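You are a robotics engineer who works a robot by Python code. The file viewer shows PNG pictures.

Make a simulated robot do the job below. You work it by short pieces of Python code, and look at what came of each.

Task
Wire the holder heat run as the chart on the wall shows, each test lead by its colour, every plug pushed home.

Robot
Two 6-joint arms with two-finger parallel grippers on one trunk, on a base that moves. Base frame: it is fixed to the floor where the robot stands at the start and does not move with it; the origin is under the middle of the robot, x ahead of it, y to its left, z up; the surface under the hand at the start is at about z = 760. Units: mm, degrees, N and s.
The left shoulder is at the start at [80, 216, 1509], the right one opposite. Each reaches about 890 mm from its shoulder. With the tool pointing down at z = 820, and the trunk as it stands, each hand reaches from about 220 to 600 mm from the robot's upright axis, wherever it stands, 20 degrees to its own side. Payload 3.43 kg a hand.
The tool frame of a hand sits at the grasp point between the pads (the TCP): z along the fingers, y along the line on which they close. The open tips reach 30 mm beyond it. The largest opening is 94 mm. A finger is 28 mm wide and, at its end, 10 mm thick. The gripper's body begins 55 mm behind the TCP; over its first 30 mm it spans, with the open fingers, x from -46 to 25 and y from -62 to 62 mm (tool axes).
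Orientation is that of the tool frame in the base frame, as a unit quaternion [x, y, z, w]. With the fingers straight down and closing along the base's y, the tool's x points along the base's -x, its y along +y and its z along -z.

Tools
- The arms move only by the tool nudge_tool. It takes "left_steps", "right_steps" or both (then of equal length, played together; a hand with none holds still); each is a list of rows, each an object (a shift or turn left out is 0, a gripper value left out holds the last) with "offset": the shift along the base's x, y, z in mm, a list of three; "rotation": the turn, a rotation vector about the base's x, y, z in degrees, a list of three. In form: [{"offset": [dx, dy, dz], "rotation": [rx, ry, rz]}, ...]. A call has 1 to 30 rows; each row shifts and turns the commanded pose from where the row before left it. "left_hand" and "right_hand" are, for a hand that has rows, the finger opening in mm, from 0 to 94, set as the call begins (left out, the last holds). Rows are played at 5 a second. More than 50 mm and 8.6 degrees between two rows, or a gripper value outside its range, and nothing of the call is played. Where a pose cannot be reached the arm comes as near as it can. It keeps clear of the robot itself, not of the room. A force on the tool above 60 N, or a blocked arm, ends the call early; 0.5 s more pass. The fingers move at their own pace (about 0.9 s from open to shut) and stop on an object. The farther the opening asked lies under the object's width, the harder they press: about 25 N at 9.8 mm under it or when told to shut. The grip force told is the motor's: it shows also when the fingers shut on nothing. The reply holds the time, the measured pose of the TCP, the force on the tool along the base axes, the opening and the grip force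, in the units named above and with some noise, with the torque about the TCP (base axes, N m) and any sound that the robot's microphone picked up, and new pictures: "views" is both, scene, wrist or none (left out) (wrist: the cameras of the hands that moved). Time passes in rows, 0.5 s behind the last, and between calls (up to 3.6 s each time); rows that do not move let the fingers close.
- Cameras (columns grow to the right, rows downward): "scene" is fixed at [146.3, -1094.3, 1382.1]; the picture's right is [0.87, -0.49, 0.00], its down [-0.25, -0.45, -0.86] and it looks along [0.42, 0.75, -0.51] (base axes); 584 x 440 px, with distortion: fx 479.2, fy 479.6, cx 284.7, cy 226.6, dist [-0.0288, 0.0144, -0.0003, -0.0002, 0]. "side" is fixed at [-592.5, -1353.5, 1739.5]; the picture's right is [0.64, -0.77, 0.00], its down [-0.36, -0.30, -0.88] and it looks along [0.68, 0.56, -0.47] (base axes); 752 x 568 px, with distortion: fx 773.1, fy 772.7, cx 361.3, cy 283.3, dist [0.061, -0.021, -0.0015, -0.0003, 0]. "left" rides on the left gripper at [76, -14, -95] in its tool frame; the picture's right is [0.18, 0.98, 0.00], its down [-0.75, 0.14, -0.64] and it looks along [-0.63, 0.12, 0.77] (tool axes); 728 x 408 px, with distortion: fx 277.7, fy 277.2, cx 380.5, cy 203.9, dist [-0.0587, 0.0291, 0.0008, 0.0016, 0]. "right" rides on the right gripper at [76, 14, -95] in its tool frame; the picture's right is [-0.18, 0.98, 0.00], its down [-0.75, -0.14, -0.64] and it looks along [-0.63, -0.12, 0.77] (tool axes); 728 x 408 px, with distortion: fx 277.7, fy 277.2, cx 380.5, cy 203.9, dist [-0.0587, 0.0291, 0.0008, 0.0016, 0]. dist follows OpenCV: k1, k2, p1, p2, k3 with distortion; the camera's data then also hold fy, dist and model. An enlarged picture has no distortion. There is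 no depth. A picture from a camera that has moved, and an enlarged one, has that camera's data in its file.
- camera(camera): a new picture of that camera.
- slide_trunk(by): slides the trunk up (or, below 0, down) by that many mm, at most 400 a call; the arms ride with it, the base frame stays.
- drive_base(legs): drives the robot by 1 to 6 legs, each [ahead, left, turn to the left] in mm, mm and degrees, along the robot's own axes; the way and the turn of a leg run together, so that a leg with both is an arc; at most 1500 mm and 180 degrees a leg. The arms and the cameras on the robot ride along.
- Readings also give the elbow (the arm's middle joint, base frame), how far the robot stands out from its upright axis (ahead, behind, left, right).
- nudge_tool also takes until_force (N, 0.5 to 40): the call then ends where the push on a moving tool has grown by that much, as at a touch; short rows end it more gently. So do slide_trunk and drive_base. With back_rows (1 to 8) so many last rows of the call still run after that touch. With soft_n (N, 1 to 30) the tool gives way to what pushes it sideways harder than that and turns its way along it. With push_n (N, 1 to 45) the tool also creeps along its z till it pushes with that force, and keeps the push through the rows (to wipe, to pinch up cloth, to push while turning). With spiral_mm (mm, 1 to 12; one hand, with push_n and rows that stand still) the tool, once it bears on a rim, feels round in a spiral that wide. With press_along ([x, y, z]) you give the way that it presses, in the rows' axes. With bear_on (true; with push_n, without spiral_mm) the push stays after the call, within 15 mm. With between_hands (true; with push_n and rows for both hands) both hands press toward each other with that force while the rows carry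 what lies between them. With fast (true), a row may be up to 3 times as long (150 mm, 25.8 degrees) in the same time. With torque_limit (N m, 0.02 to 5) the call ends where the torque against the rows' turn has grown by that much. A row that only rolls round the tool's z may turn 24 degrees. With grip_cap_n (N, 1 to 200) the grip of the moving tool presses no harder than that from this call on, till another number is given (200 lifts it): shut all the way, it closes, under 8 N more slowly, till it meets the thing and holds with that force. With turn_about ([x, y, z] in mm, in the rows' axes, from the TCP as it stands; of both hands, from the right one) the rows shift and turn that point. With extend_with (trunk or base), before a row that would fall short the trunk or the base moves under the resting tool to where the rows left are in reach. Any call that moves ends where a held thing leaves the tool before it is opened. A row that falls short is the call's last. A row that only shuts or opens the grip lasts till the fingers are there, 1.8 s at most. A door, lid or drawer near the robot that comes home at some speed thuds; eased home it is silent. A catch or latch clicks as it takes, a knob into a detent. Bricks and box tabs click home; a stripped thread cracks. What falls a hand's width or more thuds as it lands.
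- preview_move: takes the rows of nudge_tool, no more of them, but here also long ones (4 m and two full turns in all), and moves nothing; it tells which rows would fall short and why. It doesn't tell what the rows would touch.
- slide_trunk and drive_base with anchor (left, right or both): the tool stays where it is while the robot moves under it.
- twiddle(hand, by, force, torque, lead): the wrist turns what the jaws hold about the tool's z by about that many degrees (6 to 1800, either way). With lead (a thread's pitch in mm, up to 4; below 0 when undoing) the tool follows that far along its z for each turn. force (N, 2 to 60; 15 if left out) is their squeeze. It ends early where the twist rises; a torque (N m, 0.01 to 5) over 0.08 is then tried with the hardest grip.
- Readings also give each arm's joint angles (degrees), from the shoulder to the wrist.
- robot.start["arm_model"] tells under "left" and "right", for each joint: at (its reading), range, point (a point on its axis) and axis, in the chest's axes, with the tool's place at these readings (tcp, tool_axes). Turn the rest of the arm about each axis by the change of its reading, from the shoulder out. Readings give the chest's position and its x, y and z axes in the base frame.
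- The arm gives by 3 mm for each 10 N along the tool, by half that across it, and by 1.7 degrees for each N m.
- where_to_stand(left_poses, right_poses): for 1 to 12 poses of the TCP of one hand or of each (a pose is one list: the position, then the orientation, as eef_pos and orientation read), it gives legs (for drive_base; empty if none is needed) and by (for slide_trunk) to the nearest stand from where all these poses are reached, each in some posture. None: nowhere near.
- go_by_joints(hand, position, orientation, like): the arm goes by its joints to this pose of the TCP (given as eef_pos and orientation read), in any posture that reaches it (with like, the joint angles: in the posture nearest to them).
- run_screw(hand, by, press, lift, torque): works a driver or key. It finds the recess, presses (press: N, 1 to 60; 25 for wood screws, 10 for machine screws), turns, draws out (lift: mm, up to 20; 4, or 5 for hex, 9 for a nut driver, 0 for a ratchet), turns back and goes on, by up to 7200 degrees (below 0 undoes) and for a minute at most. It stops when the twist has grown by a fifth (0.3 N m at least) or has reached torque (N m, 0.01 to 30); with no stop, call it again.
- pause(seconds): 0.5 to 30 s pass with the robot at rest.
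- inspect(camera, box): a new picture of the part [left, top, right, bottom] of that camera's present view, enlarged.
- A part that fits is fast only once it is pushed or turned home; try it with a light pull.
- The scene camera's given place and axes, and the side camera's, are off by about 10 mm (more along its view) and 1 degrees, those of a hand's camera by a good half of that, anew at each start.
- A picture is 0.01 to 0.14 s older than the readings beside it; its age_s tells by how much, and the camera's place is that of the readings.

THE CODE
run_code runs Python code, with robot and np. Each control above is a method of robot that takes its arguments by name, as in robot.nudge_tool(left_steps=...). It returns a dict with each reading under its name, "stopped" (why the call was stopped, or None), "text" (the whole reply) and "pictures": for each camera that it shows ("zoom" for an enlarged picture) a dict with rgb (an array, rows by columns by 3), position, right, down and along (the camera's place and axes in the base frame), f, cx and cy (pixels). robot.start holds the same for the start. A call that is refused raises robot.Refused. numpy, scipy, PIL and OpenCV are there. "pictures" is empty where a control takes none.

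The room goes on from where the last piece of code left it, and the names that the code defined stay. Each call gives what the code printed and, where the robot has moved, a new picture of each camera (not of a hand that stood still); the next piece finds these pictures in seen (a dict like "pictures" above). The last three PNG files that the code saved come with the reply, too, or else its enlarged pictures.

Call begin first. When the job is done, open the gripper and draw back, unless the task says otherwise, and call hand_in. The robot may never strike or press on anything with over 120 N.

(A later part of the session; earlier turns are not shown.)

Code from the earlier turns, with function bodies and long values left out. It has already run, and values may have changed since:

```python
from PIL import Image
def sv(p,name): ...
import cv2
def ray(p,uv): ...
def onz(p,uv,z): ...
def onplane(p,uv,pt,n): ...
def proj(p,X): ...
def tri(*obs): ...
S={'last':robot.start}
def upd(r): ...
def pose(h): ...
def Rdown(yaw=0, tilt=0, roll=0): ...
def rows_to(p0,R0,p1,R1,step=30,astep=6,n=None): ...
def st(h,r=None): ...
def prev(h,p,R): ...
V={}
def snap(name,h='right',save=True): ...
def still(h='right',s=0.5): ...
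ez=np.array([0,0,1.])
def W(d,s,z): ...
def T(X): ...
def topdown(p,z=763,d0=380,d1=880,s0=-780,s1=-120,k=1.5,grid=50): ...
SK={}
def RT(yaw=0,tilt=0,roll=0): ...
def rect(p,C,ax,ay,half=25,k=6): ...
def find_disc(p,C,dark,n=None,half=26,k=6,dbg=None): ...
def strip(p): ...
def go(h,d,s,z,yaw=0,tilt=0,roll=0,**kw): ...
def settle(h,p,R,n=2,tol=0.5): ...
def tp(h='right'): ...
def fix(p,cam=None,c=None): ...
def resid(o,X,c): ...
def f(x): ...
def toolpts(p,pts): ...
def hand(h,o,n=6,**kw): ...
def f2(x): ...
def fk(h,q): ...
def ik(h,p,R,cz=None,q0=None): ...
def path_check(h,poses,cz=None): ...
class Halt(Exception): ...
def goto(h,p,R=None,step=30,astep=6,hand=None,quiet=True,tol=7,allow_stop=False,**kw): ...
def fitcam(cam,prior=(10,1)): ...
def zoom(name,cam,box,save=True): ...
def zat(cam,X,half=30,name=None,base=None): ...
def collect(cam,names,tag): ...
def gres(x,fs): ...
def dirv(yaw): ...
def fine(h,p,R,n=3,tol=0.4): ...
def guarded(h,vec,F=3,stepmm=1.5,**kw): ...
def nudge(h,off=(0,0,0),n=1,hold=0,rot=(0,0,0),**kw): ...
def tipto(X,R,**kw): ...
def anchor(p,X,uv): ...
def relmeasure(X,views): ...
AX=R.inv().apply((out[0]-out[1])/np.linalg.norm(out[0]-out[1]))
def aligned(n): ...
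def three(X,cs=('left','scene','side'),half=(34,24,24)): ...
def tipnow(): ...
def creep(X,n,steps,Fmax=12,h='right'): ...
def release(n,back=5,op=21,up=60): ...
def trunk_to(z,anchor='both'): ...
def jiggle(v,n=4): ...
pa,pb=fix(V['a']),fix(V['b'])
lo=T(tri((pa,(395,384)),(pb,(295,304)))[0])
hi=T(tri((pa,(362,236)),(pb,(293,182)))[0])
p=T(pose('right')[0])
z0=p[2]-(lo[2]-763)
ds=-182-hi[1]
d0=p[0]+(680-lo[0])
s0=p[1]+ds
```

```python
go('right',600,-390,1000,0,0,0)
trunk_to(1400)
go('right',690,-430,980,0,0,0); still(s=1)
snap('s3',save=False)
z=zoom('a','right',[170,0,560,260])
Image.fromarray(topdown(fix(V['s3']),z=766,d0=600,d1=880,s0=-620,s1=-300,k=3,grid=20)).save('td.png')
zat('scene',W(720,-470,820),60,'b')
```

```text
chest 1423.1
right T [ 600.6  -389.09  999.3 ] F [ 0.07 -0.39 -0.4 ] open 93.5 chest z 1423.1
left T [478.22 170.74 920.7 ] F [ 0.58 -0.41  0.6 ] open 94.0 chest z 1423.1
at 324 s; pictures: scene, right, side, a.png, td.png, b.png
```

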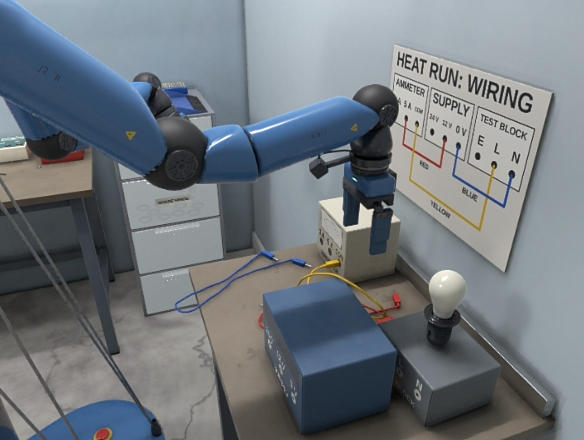

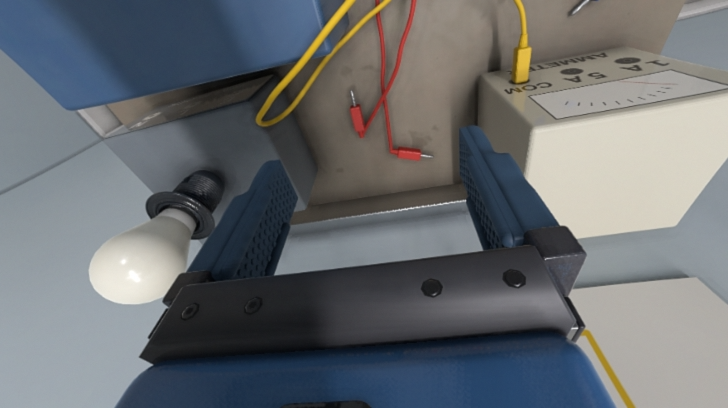

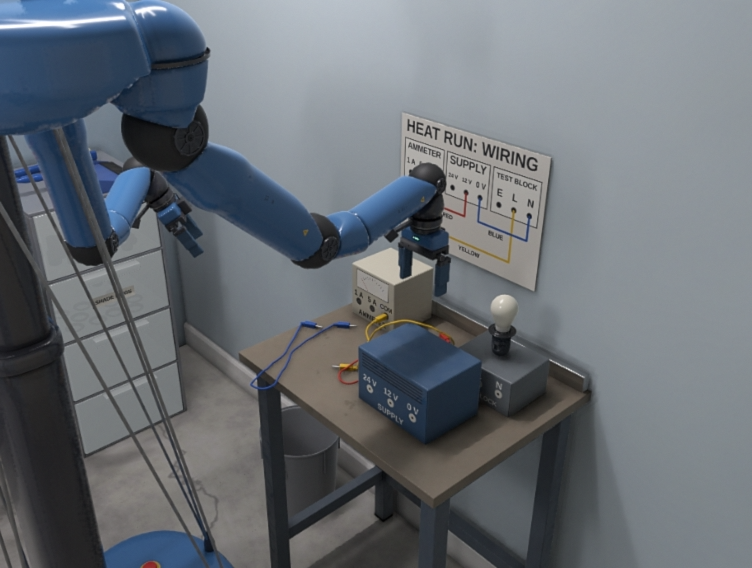

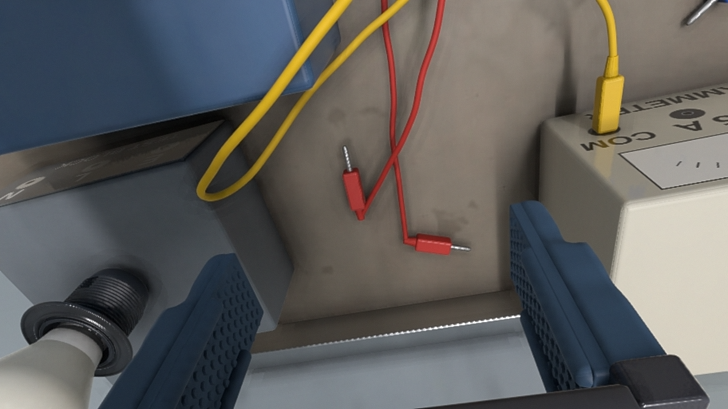

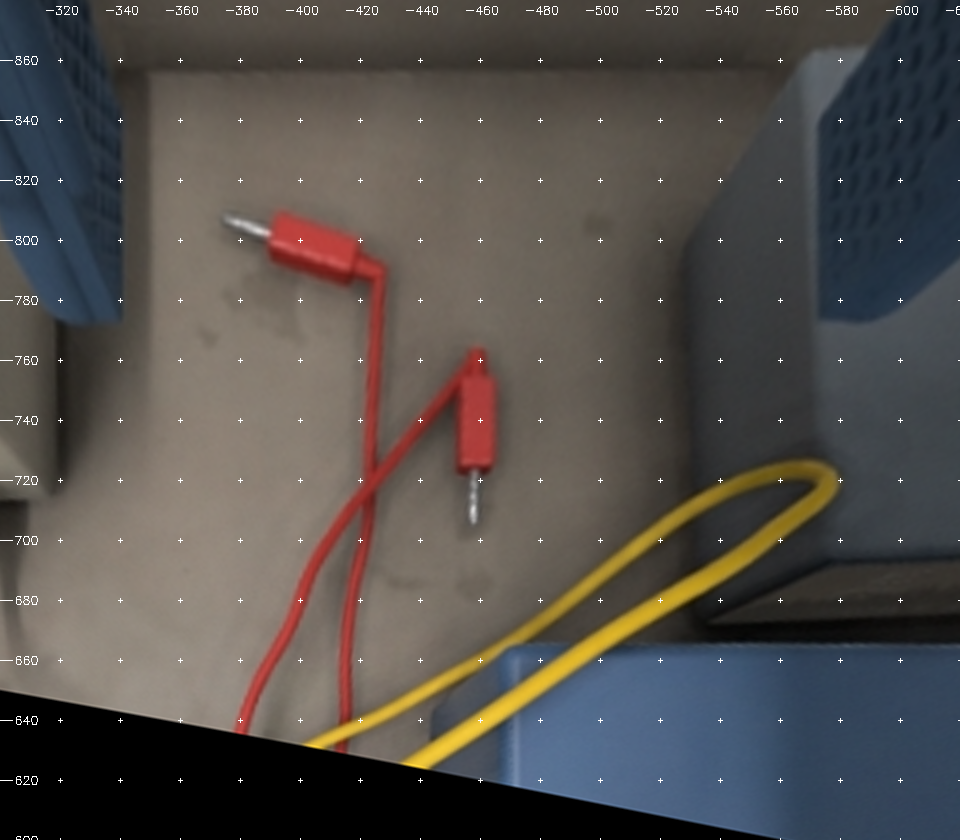

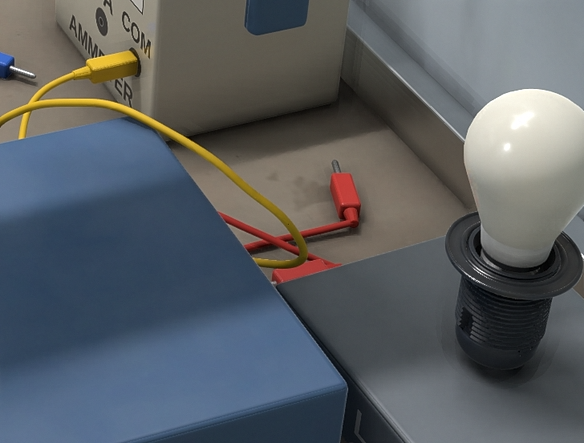

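```python
p,R=pose('right')
z=zat('scene',p+np.array([-20,0,70]),62,'a'); q=fix(z); im=z['rgb'].copy()
for x in range(-60,141,20):
    for zz in range(-180,41,20):
        u,v=proj(q,p+R.apply([x,14,zz]))[0]; cv2.circle(im,(int(u),int(v)),1,(255,255,0),-1)
        if zz==40: cv2.putText(im,str(x),(int(u)-10,int(v)+12),0,0.35,(255,255,0),1)
        if x==140: cv2.putText(im,str(zz),(int(u)-32,int(v)+3),0,0.35,(255,255,0),1)
Image.fromarray(im).resize((1168,886)).save('a.png')
path_check('right',[(740,-430,900,30,15,0),(790,-422,840,52,20,0),(795,-415,793,52,20,0),(760,-400,860,40,20,0),(660,-330,880,10,20,0),(640,-243,840,0,20,0)],cz=1230)
```

```text
(740, -430, 900, 30, 15, 0) [  -3   44    0   72    7 -102  -25] err 0.0 margin 13 elbow [ 392. -473.  994.] wrist [ 694. -457. 1098.]
(790, -422, 840, 52, 20, 0) [ -1  53   0  42  16 -82 -51] err 0.0 margin 33 elbow [ 427. -482. 1042.] wrist [ 747. -477. 1033.]
(795, -415, 793, 52, 20, 0) [ -1  59   0  21  17 -68 -55] err 0.0 margin 19 elbow [ 445. -478. 1076.] wrist [ 752. -470.  986.]
(760, -400, 860, 40, 20, 0) [ -4  44   0  63  12 -91 -34] err 0.0 margin 24 elbow [ 393. -467.  995.] wrist [ 706. -445. 1053.]
(660, -330, 880, 10, 20, 0) [ -17   29    0   93   -2 -103    6] err 0.0 margin 12 elbow [ 316. -426.  932.] wrist [ 591. -342. 1073.]
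(640, -243, 840, 0, 20, 0) [-28  30   0  85  -9 -97  26] err 0.0 margin 18 elbow [ 302. -387.  934.] wrist [ 570. -243. 1033.]
at 324 s; pictures: a.png
```

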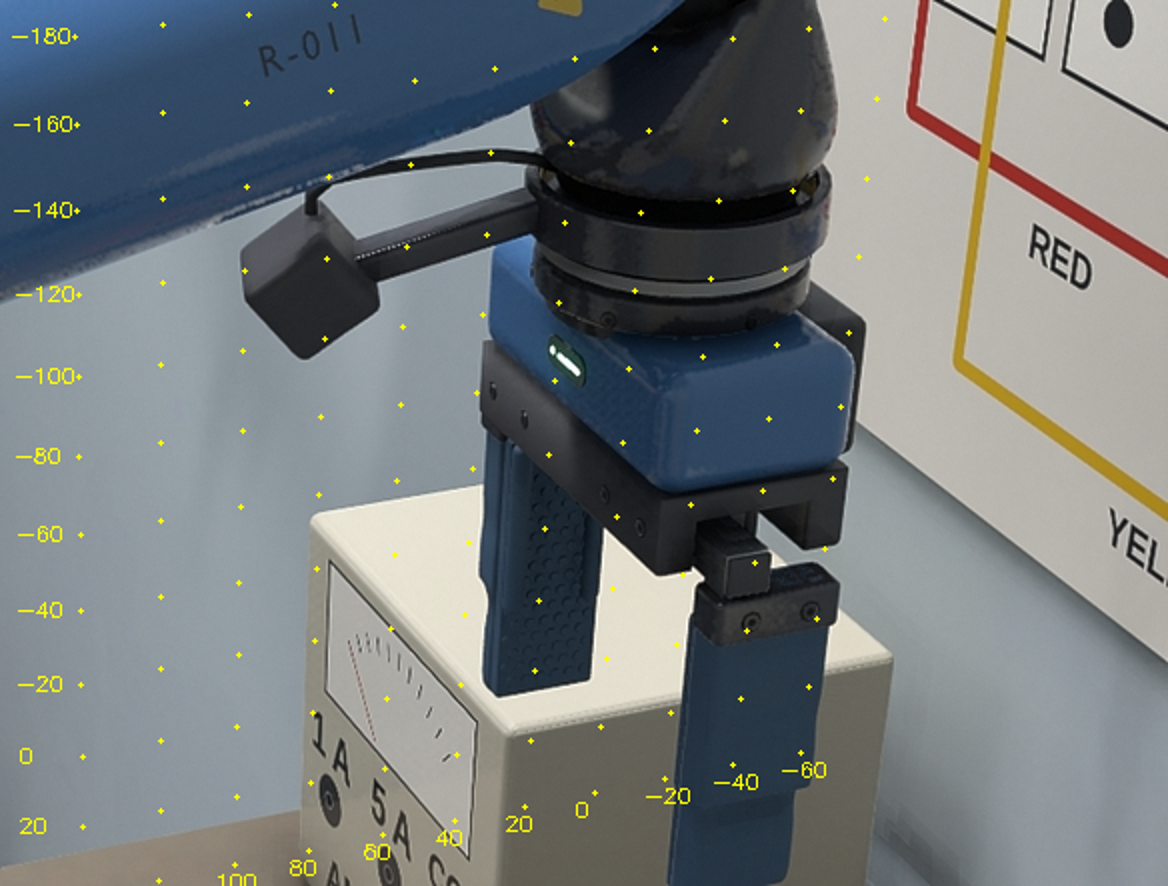

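```python
go('left',490,150,860,-30,35,0)
go('right',740,-430,920,30,15,0,hand=30)
trunk_to(1300)
go('right',775,-420,860,52,20,0,step=15)
trunk_to(1230)
go('right',790,-418,830,55,20,0,step=10); still(s=1); tp()
z=zat('right',W(798,-402,766),55,'a')
Image.fromarray(topdown(fix(z),z=768,d0=750,d1=850,s0=-460,s1=-360,k=7,grid=10)).save('td.png')
```

```text
chest 1296.5
right T [ 738.07 -429.53  918.7 ] F [ 0.23 -0.16  0.7 ] open 30.5 chest z 1296.5
left T [490.51 148.48 859.9 ] F [0.9  0.05 0.1 ] open 94.0 chest z 1296.5
chest 1232.1
right T [ 777.06 -420.8   859.5 ] F [ 0.02 -0.71  0.8 ] open 30.5 chest z 1232.1
left T [490.57 148.69 860.1 ] F [-1.12  0.01 -0.7 ] open 94.0 chest z 1232.1
right T [ 789.25 -417.93  828.6 ] F [-0.33 -0.46  0.3 ] open 30.5 chest z 1232.1
at 336 s; pictures: scene, right, left, side, a.png, td.png
```

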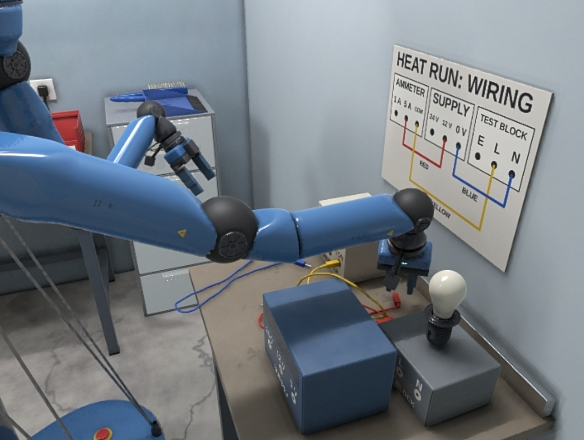

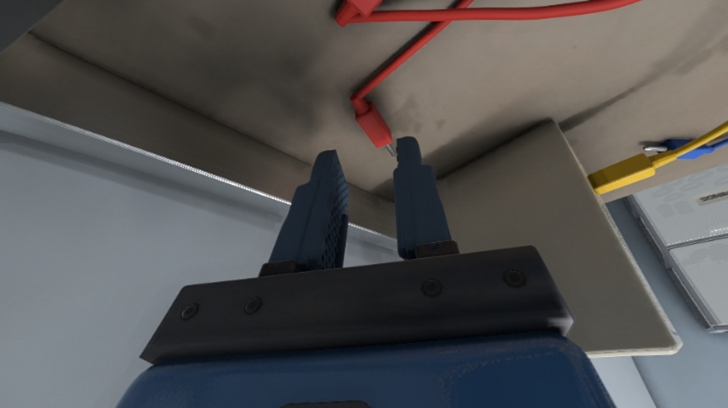

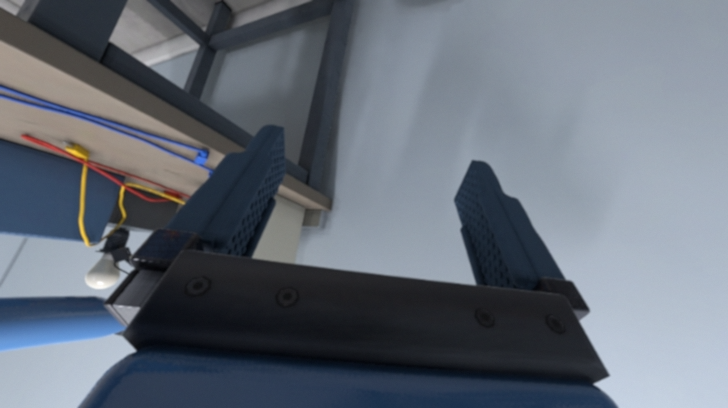

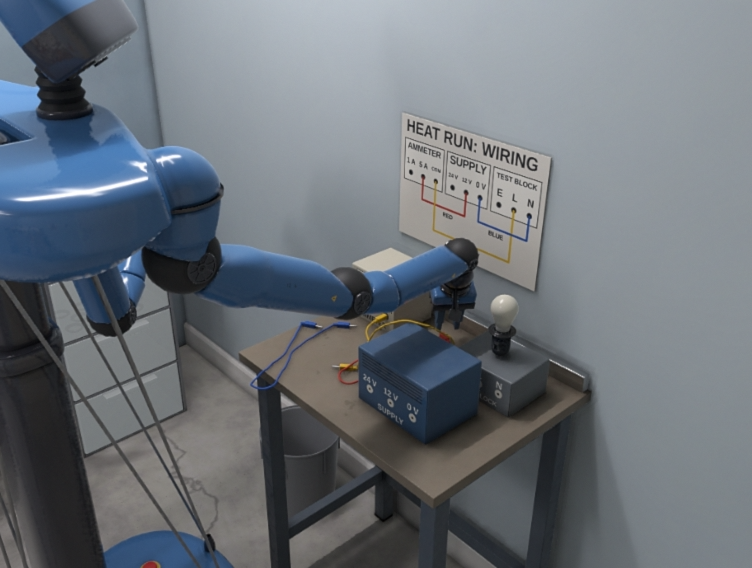

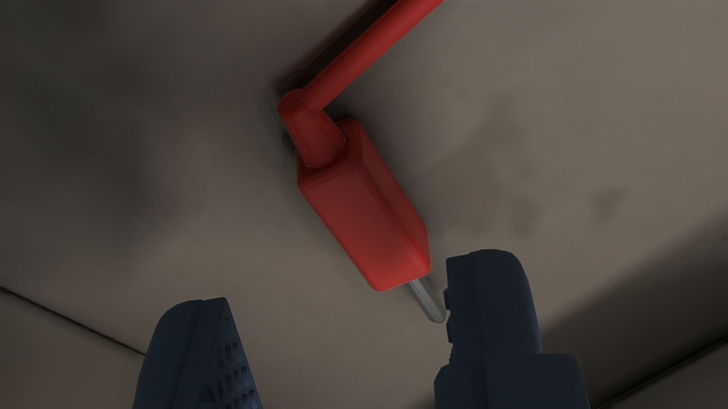

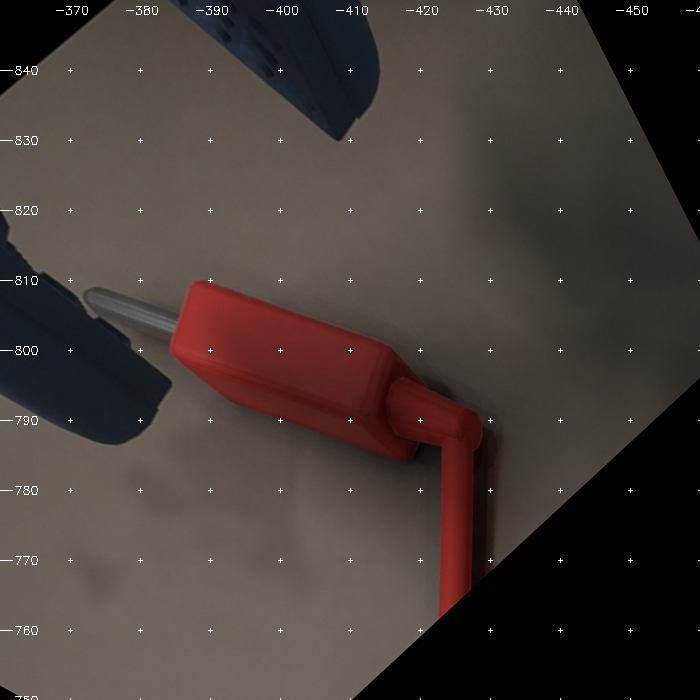

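```python
def plugpose(z,tipuv,enduv,zp=769.0):
    q=fix(z); a=onz(q,tipuv,zp); b=onz(q,enduv,zp); v=T(a-b); yaw=np.degrees(np.arctan2(v[1],v[0]))
    print('tip',T(a),'yaw %.1f len %.1f'%(yaw,np.linalg.norm(v))); return a,yaw
def lower(tip,yaw,tyaw=None,op=24,tilt=20,back=44.8):
    tyaw=yaw if tyaw is None else tyaw
    C=tip-33*dirv(yaw); G=C-(back-33)*dirv(tyaw); R=RT(tyaw,tilt)
    zt=760+30*np.cos(np.radians(tilt))+14*np.sin(np.radians(tilt))
    G[2]=zt+25; goto('right',G,R,hand=op,step=10)
    G[2]=zt+13; goto('right',G,R,step=6,until_force=5); fine('right',G,R)
    r=guarded('right',[0,0,-17],F=2.5,stepmm=0.7)
    zoom('a','right',[275,105,465,215]); return r
def close_lift(h=25):
    nudge('right',[0,0,0.8],hold=2); hand('right',0,n=6); st('right')
    nudge('right',[0,0,h],n=4,hold=2); st('right'); zoom('b','right',[275,105,465,215])
tip,yaw=plugpose(V['a'],(442,322),(290,103))
lower(tip,yaw,yaw-4)
```

```text
tip [ 807.12 -372.79  769.  ] yaw 71.0 len 58.2
Traceback (most recent call last):
  File "code60", line 17, in <module>
    lower(tip,yaw,yaw-4)
    ~~~~~^^^^^^^^^^^^^^^
  File "code60", line 10, in lower
    G[2]=zt+13; goto('right',G,R,step=6,until_force=5); fine('right',G,R)
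                ~~~~^^^^^^^^^^^^^^^^^^^^^^^^^^^^^^^^^^
  File "code18", line 35, in goto
    if 'every row is in reach' not in pv: raise Halt(pv)
                                          ^^^^^^^^^^^^^^
Halt: right hand would fall short: row 2 (row 2: the arm is stretched; short by 5.0 mm and 0.0 degrees; the last pose is in reach with the trunk moved by -50.0 mm; with extend_with the robot looks for a place from which the rows are in reach)
at 337 s; pictures: scene, right, side
```

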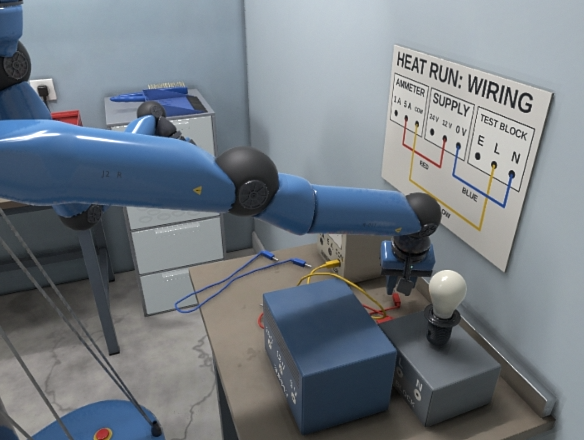

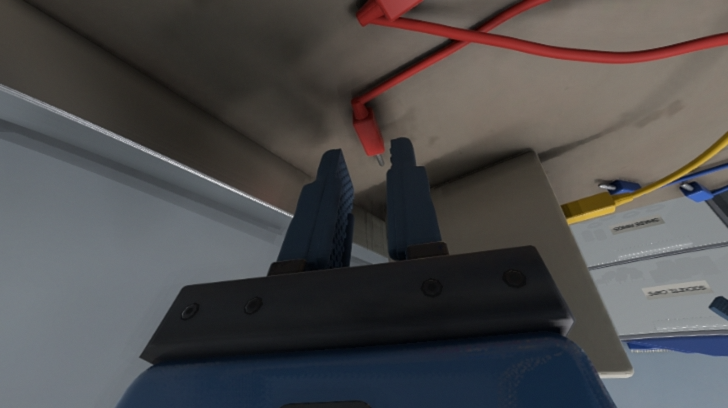

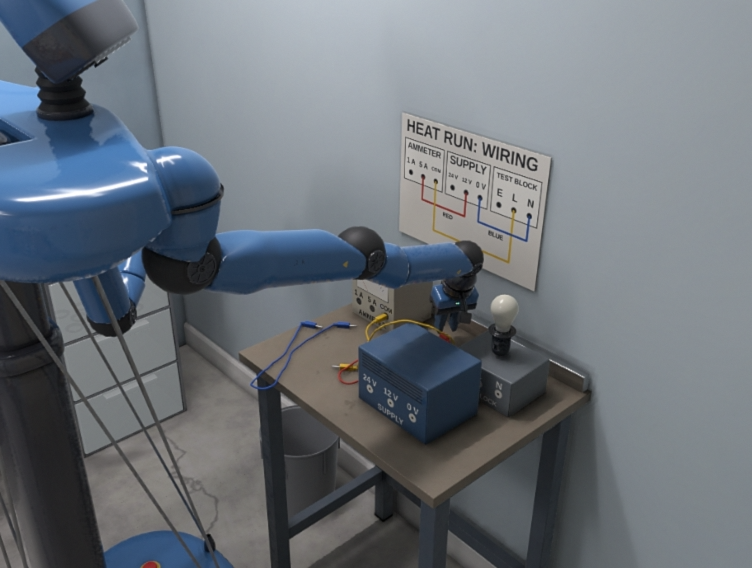

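```python
path_check('left',[(490,150,860,-30,35,0)],cz=1170); path_check('right',[(792,-415,793,67,20,0),(792,-415,850,67,20,0)],cz=1170)
trunk_to(1170)
lower(tip,yaw,yaw-4)
```

```text
(490, 150, 860, -30, 35, 0) [  44   15    0  120   39 -118  -50] err 0.0 margin -3 elbow [208.  34. 830.] wrist [ 388.  209. 1028.]
(792, -415, 793, 67, 20, 0) [ -1  73   0   2  20 -69 -73] err 4.6 margin 0 elbow [ 473. -484. 1102.] wrist [ 771. -480.  985.]
(792, -415, 850, 67, 20, 0) [ -1  78   0   2  19 -76 -71] err 14.1 margin 0 elbow [ 478. -484. 1132.] wrist [ 785. -480. 1042.]
chest 1222.0
right T [ 790.8  -413.31  819.5 ] F [ 0.15  0.33 -1.2 ] open 24.3 chest z 1222.0
left T [490.65 148.81 860.1 ] F [0.15 0.33 0.1 ] open 94.0 chest z 1222.0
Traceback (most recent call last):
  File "code61", line 4, in <module>
    lower(tip,yaw,yaw-4)
    ~~~~~^^^^^^^^^^^^^^^
  File "code60", line 10, in lower
    G[2]=zt+13; goto('right',G,R,step=6,until_force=5); fine('right',G,R)
                                                        ~~~~^^^^^^^^^^^^^
  File "code25", line 8, in fine
    goto(h,p,R)
    ~~~~^^^^^^^
  File "code18", line 35, in goto
    if 'every row is in reach' not in pv: raise Halt(pv)
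                                          ^^^^^^^^^^^^^^
Halt: right hand would fall short: row 1 (row 1: the arm is stretched; short by 5.0 mm and 0.0 degrees; the last pose is in reach with the trunk moved by -50.0 mm; with extend_with the robot looks for a place from which the rows are in reach)
at 343 s; pictures: scene, right, side
```

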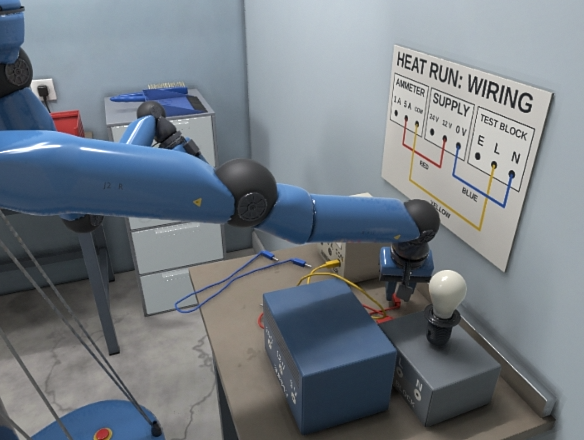

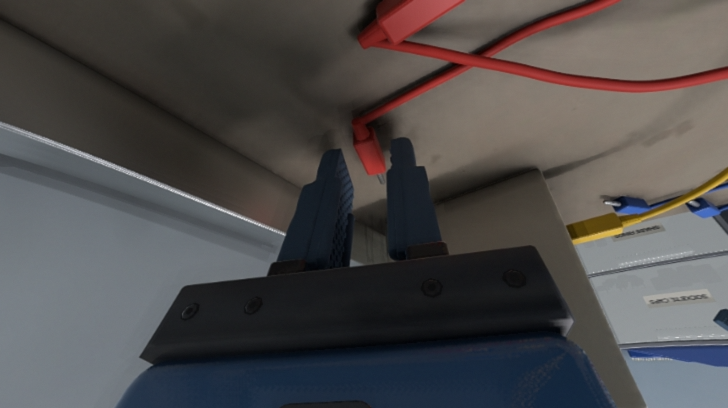

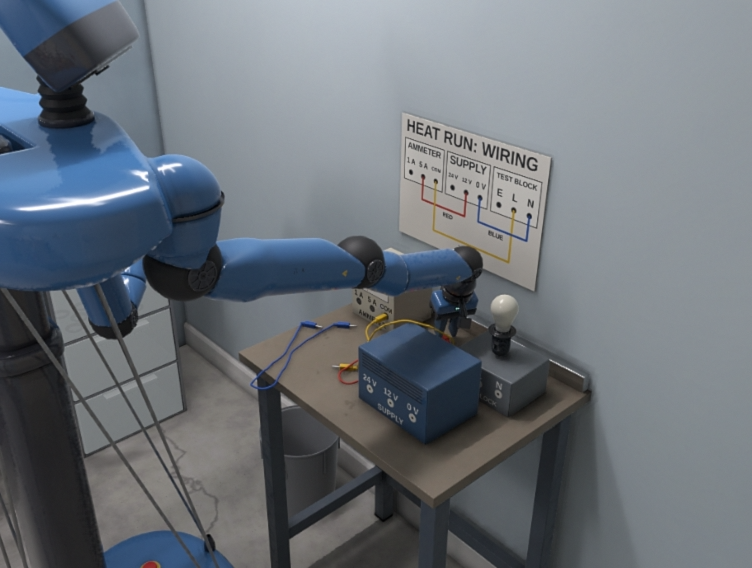

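```python
go('right',785,-418,830,60,20,0,step=8)
go('left',520,130,830,5,45,0)
trunk_to(1150)
path_check('right',[(792,-415,793,67,20,0),(792,-415,850,67,20,0)])
prev('right',W(792,-415,792),RT(67,20))
```

```text
chest 1149.5
right T [ 788.89 -418.8   829.  ] F [0.  0.  0.4] open 24.3 chest z 1149.5
left T [518.47 129.48 828.  ] F [ 0.12 -0.08  0.  ] open 94.0 chest z 1149.5
(792, -415, 793, 67, 20, 0) [ -1  59   0  36  18 -87 -66] err 0.0 margin 28 elbow [ 445. -484.  994.] wrist [ 765. -480.  986.]
(792, -415, 850, 67, 20, 0) [ -1  60   0  45  18 -96 -63] err 0.0 margin 19 elbow [ 448. -484. 1000.] wrist [ 765. -480. 1043.]
every row is in reach
at 349 s; pictures: scene, right, left, side
```

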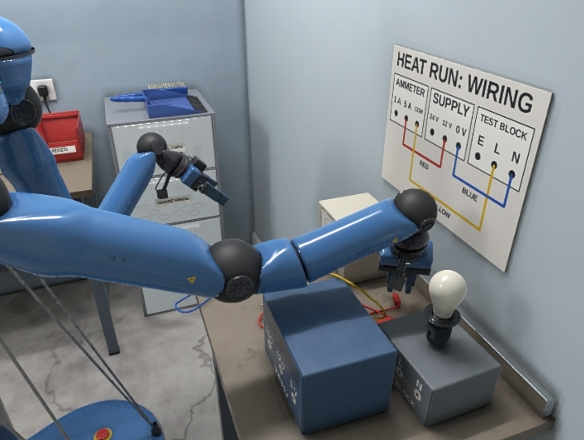

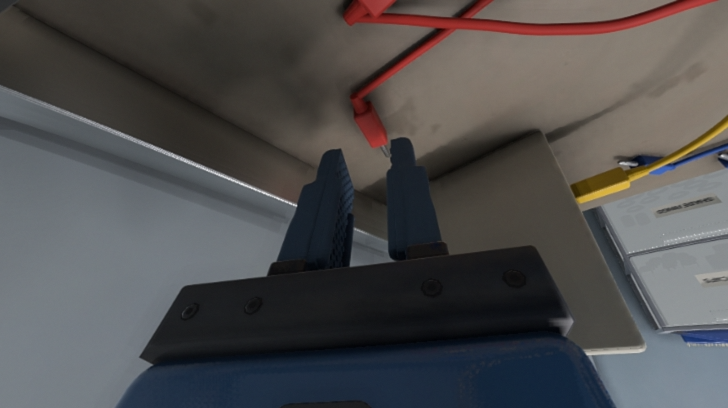

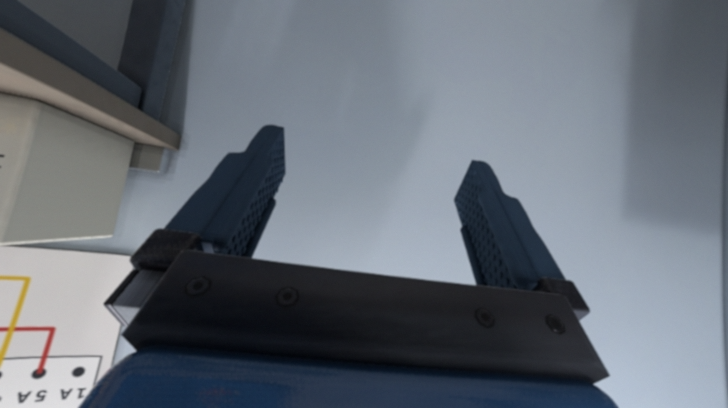

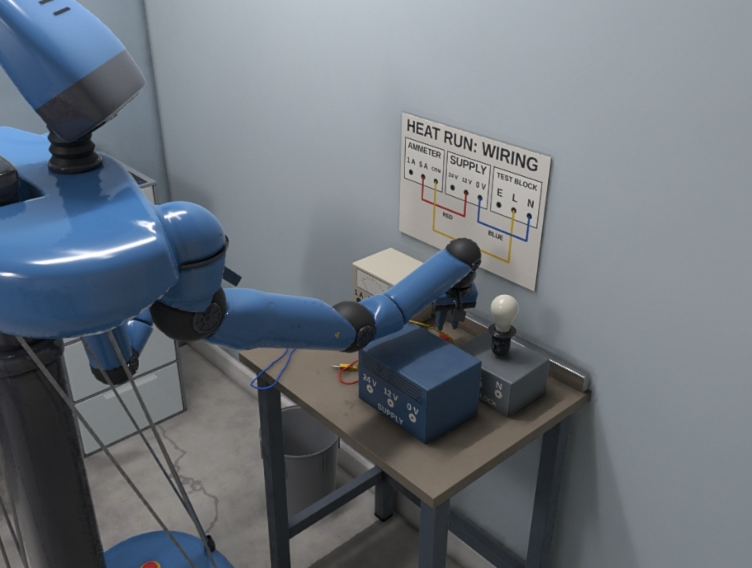

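```python
def overlay(z,tip,yaw,name='c'):
    q=fix(z); im=z['rgb'].copy(); a=dirv(yaw); b=np.cross(ez,a)
    def ln(P,Q): 
        u=proj(q,[P,Q]); cv2.line(im,tuple(np.int32(u[0]*16)),tuple(np.int32(u[1]*16)),(0,255,0),1,cv2.LINE_AA,4)
    ln(tip,tip-58*a)
    for sy in(-5.5,5.5):
        for sz in(-5.5,5.5): ln(tip-18*a+sy*b+sz*ez,tip-48*a+sy*b+sz*ez)
    for k in(18,48):
        c=tip-k*a; ln(c+5.5*b+5.5*ez,c-5.5*b+5.5*ez)
    Image.fromarray(im).save(name+'.png')
lower(tip,yaw,yaw-3)
overlay(V['a'],tip,yaw); print(S['last']['right_elbow'])
```

```text
guarded: stopped in row 22 (right hand): the force on the tool changed by as much as was asked; the commanded pose now lies on the row's line, as far along as the tool got
right T [ 794.4  -414.22  792.9 ] F [-0.38  1.66  0.5 ] open 24.3 chest z 1149.5
[359.2, -550.5, 1000.1]
at 360 s; pictures: scene, right, side, a.png, c.png
```

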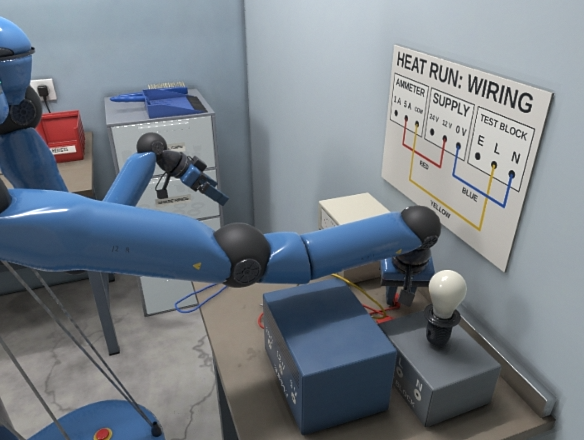

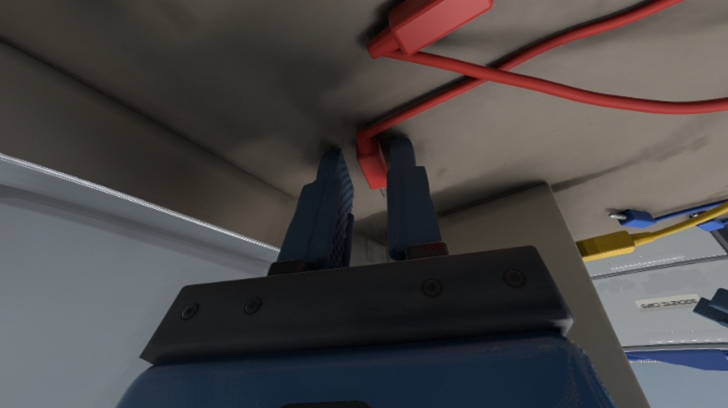

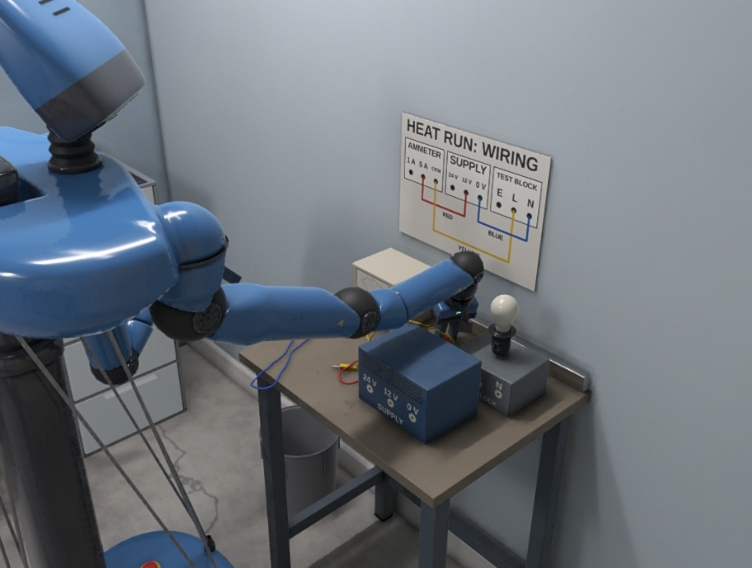

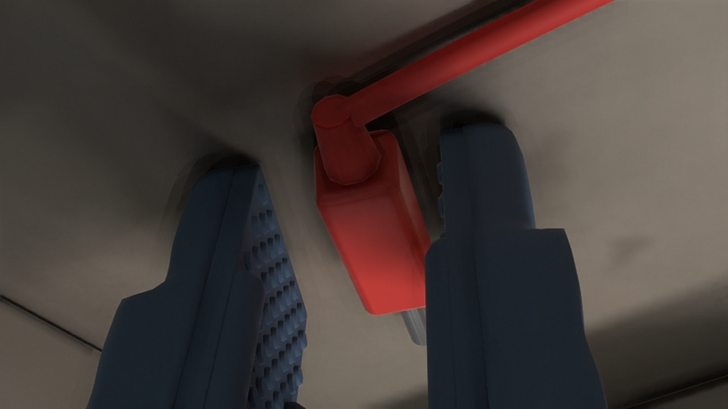

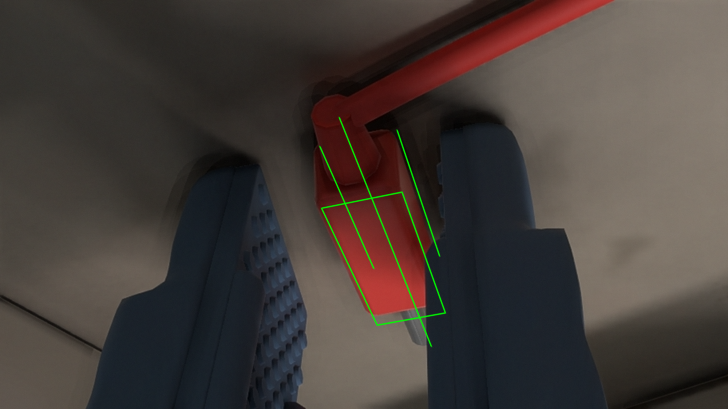

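```python
nudge('right',[0,0,0.8],hold=1); nudge('right',-2*dirv(yaw)-0.7*dirv(yaw+90),n=2,hold=2)
hand('right',0,n=6); st('right'); nudge('right',[0,0,25],n=4,hold=2); st('right'); zoom('b','right',[275,105,465,215])
go('right',780,-415,850,45,20,0,step=10,astep=4)
trunk_to(1240)
```

```text
right pos [711.0, -542.2, 795.1] F [-0.4, 0.7, 0.1] open 10.8 g 24.7 J [-0.6, 60.1, 0.0, 34.2, 18.4, -86.7, -67.3] stop None
right pos [712.4, -541.0, 819.0] F [0.0, 0.0, -0.4] open 10.8 g 24.6 J [-0.6, 60.2, 0.0, 38.5, 18.4, -90.8, -66.0] stop None
chest 1237.5
right T [ 779.8 -417.2  849.4] F [-0.28  0.46  0.4 ] open 10.8 chest z 1237.5
left T [518.63 128.49 828.4 ] F [-0.46  0.33  0.8 ] open 94.0 chest z 1237.5
at 369 s; pictures: scene, right, side, b.png
```

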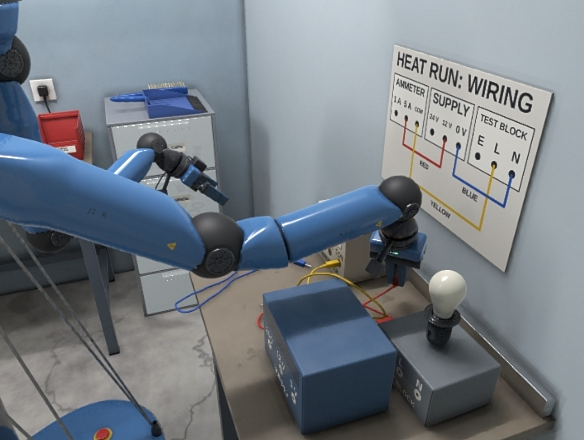

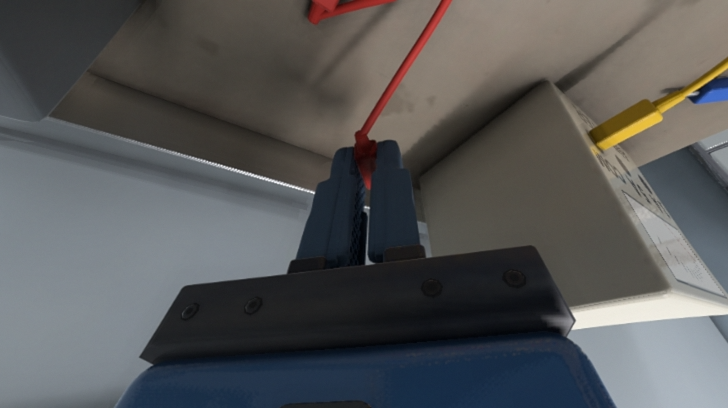

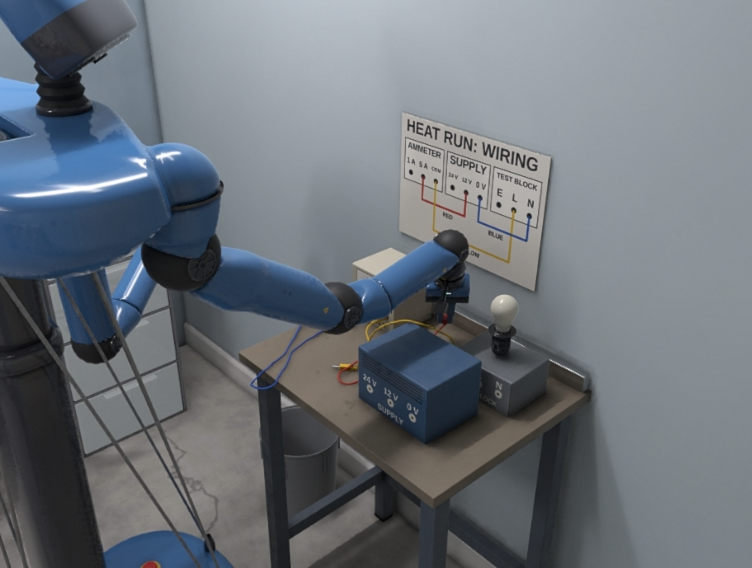

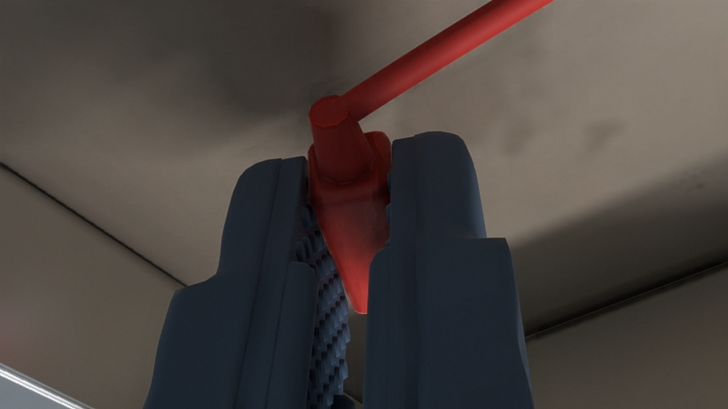

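```python
go('right',740,-400,900,15,20,0,step=10,astep=4,until_force=5)
trunk_to(1330)
go('right',640,-370,915,0,20,0,step=10,astep=4,until_force=5)
go('right',620,-260,890,0,20,0,step=10,astep=4,until_force=5); tp()
go('left',560,20,880,-40,40,0); go('left',640,-70,835,-70,45,0)
```

```text
chest 1332.1
right T [ 742.12 -398.92  899.1 ] F [-0.35  0.25 -0.9 ] open 10.8 chest z 1332.1
left T [519.54 129.76 828.8 ] F [0.28 0.15 0.6 ] open 94.0 chest z 1332.1
right T [ 620.07 -260.14  890.8 ] F [-0.15 -0.33  0.3 ] open 10.8 chest z 1332.1
at 388 s; pictures: scene, right, left, side
```

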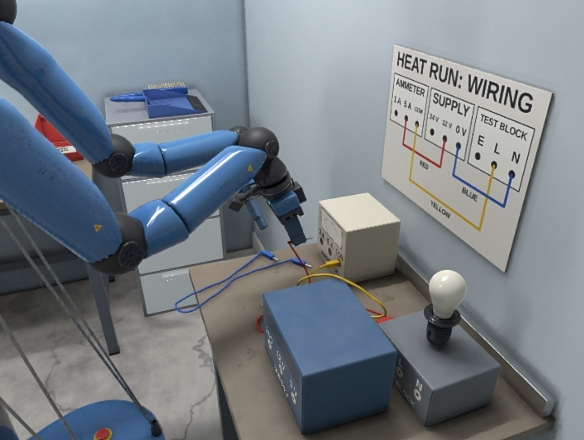

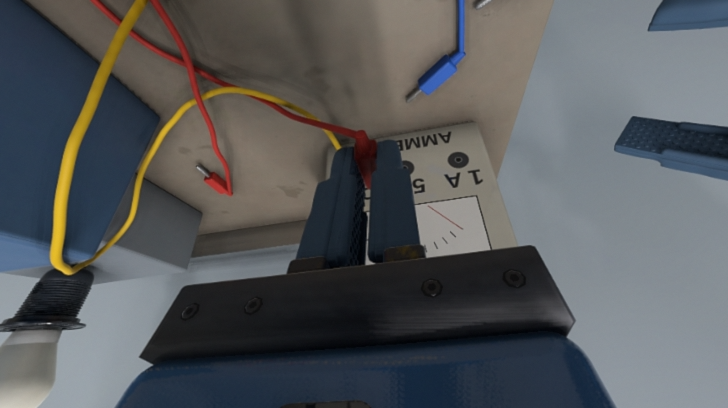

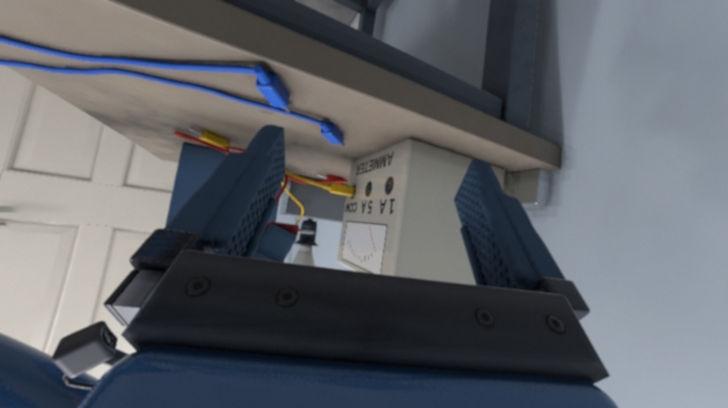

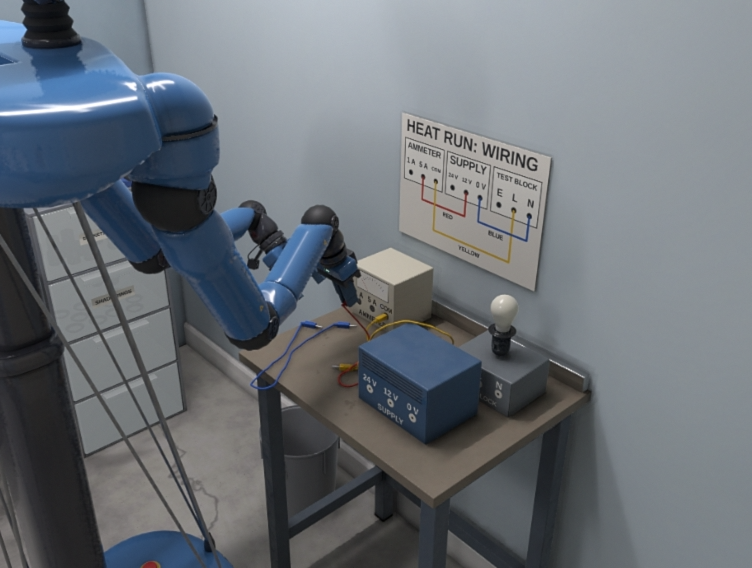

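```python
TIP=np.array([-34.1,0,41.0]); RI=RT(0.5,20); nI=dirv(0.5)
go('right',635,-244,840,0.5,20,0,step=10,until_force=5)
tipto(SK['5']-12*nI,RI,step=6); still(s=0.8); tp()
three(SK['5']-25*nI,half=(34,28,28))
```

```text
right T [ 655.83 -243.13  834.1 ] F [-0.    0.61  0.4 ] open 10.8 chest z 1332.1
at 398 s; pictures: scene, right, side, a.png, b.png, c.png
```

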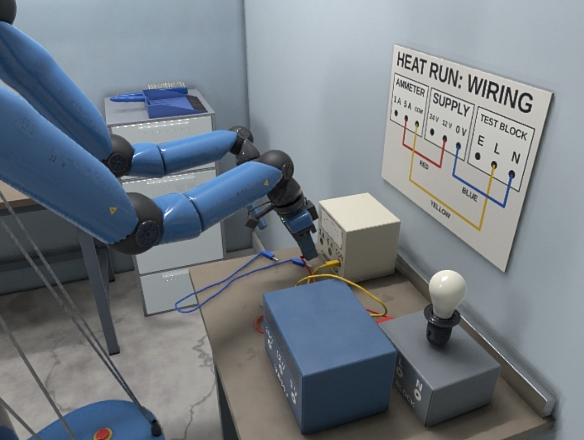

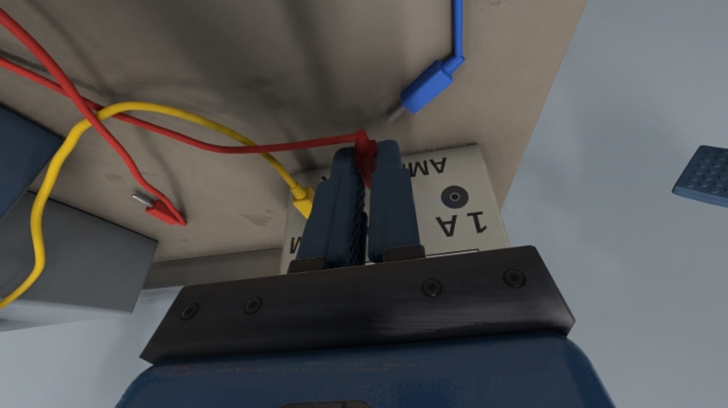

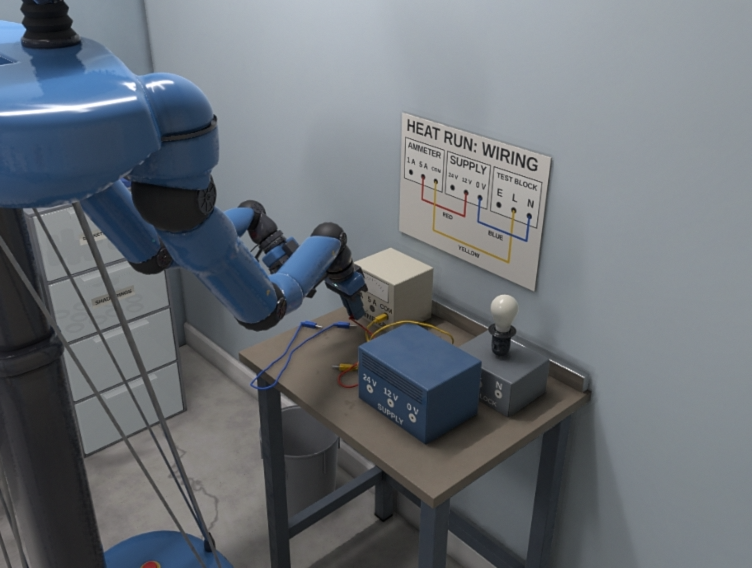

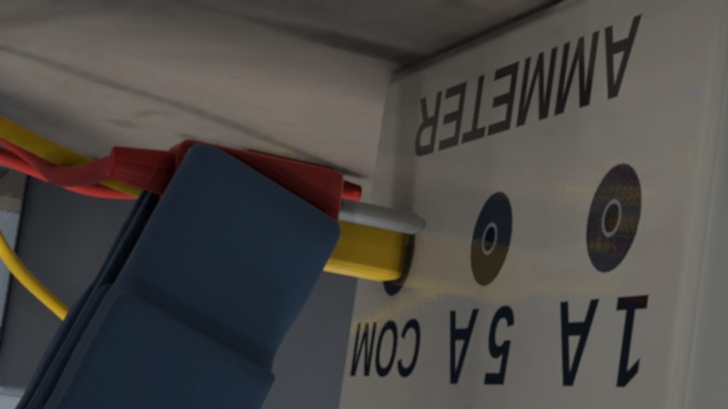

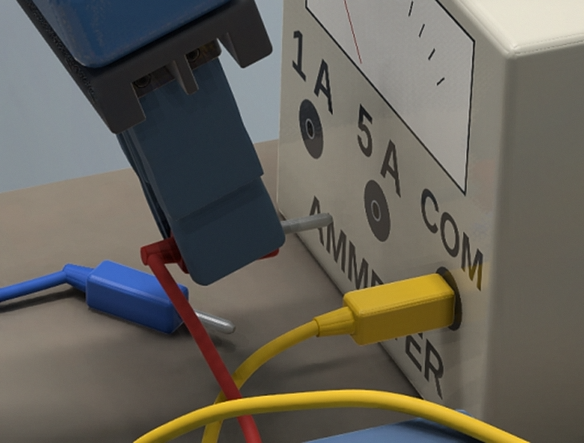

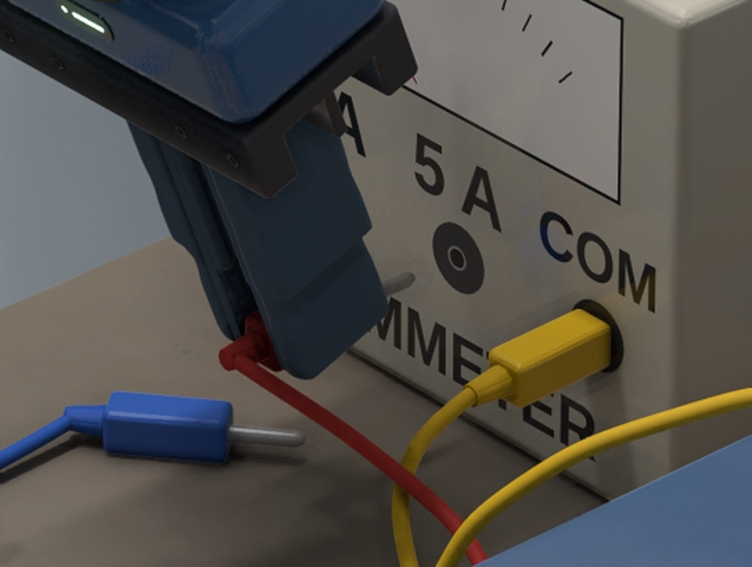

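```python
def update_inhand(out):
    global TIP,AX
    p,R=pose('right'); TIP=R.inv().apply(out[0]-p)
    if len(out)>1: AX=R.inv().apply((out[0]-out[1])/np.linalg.norm(out[0]-out[1]))
    print('TIP',TIP,'AX',AX)
out=relmeasure(SK['5'],[(V['a'],[(490,238),(425,225),(111,163)]),(V['b'],[(377,210),(332,218),(144,256)]),(V['c'],[(457,258),(414,275),(225,359)])])
update_inhand(out); RI=aligned(nI)
tipto(SK['5']-4*nI,RI,step=5); still(s=0.8); print(T(tipnow()-SK['5']))
three(SK['5']-18*nI)
```

```text
pt 1 rel [-13.62   0.3    0.22] [0.09 0.34 0.33]
pt 2 rel [-71.73  -0.05   0.54] [0.26 0.29 0.14]
len 58.1 yaw 0.4 pitch -0.3
TIP [-31.66  -0.04  40.79] AX [-0.94 -0.    0.34]
[-4.31  2.56 -2.68]
at 403 s; pictures: scene, right, side, a.png, b.png, c.png
```

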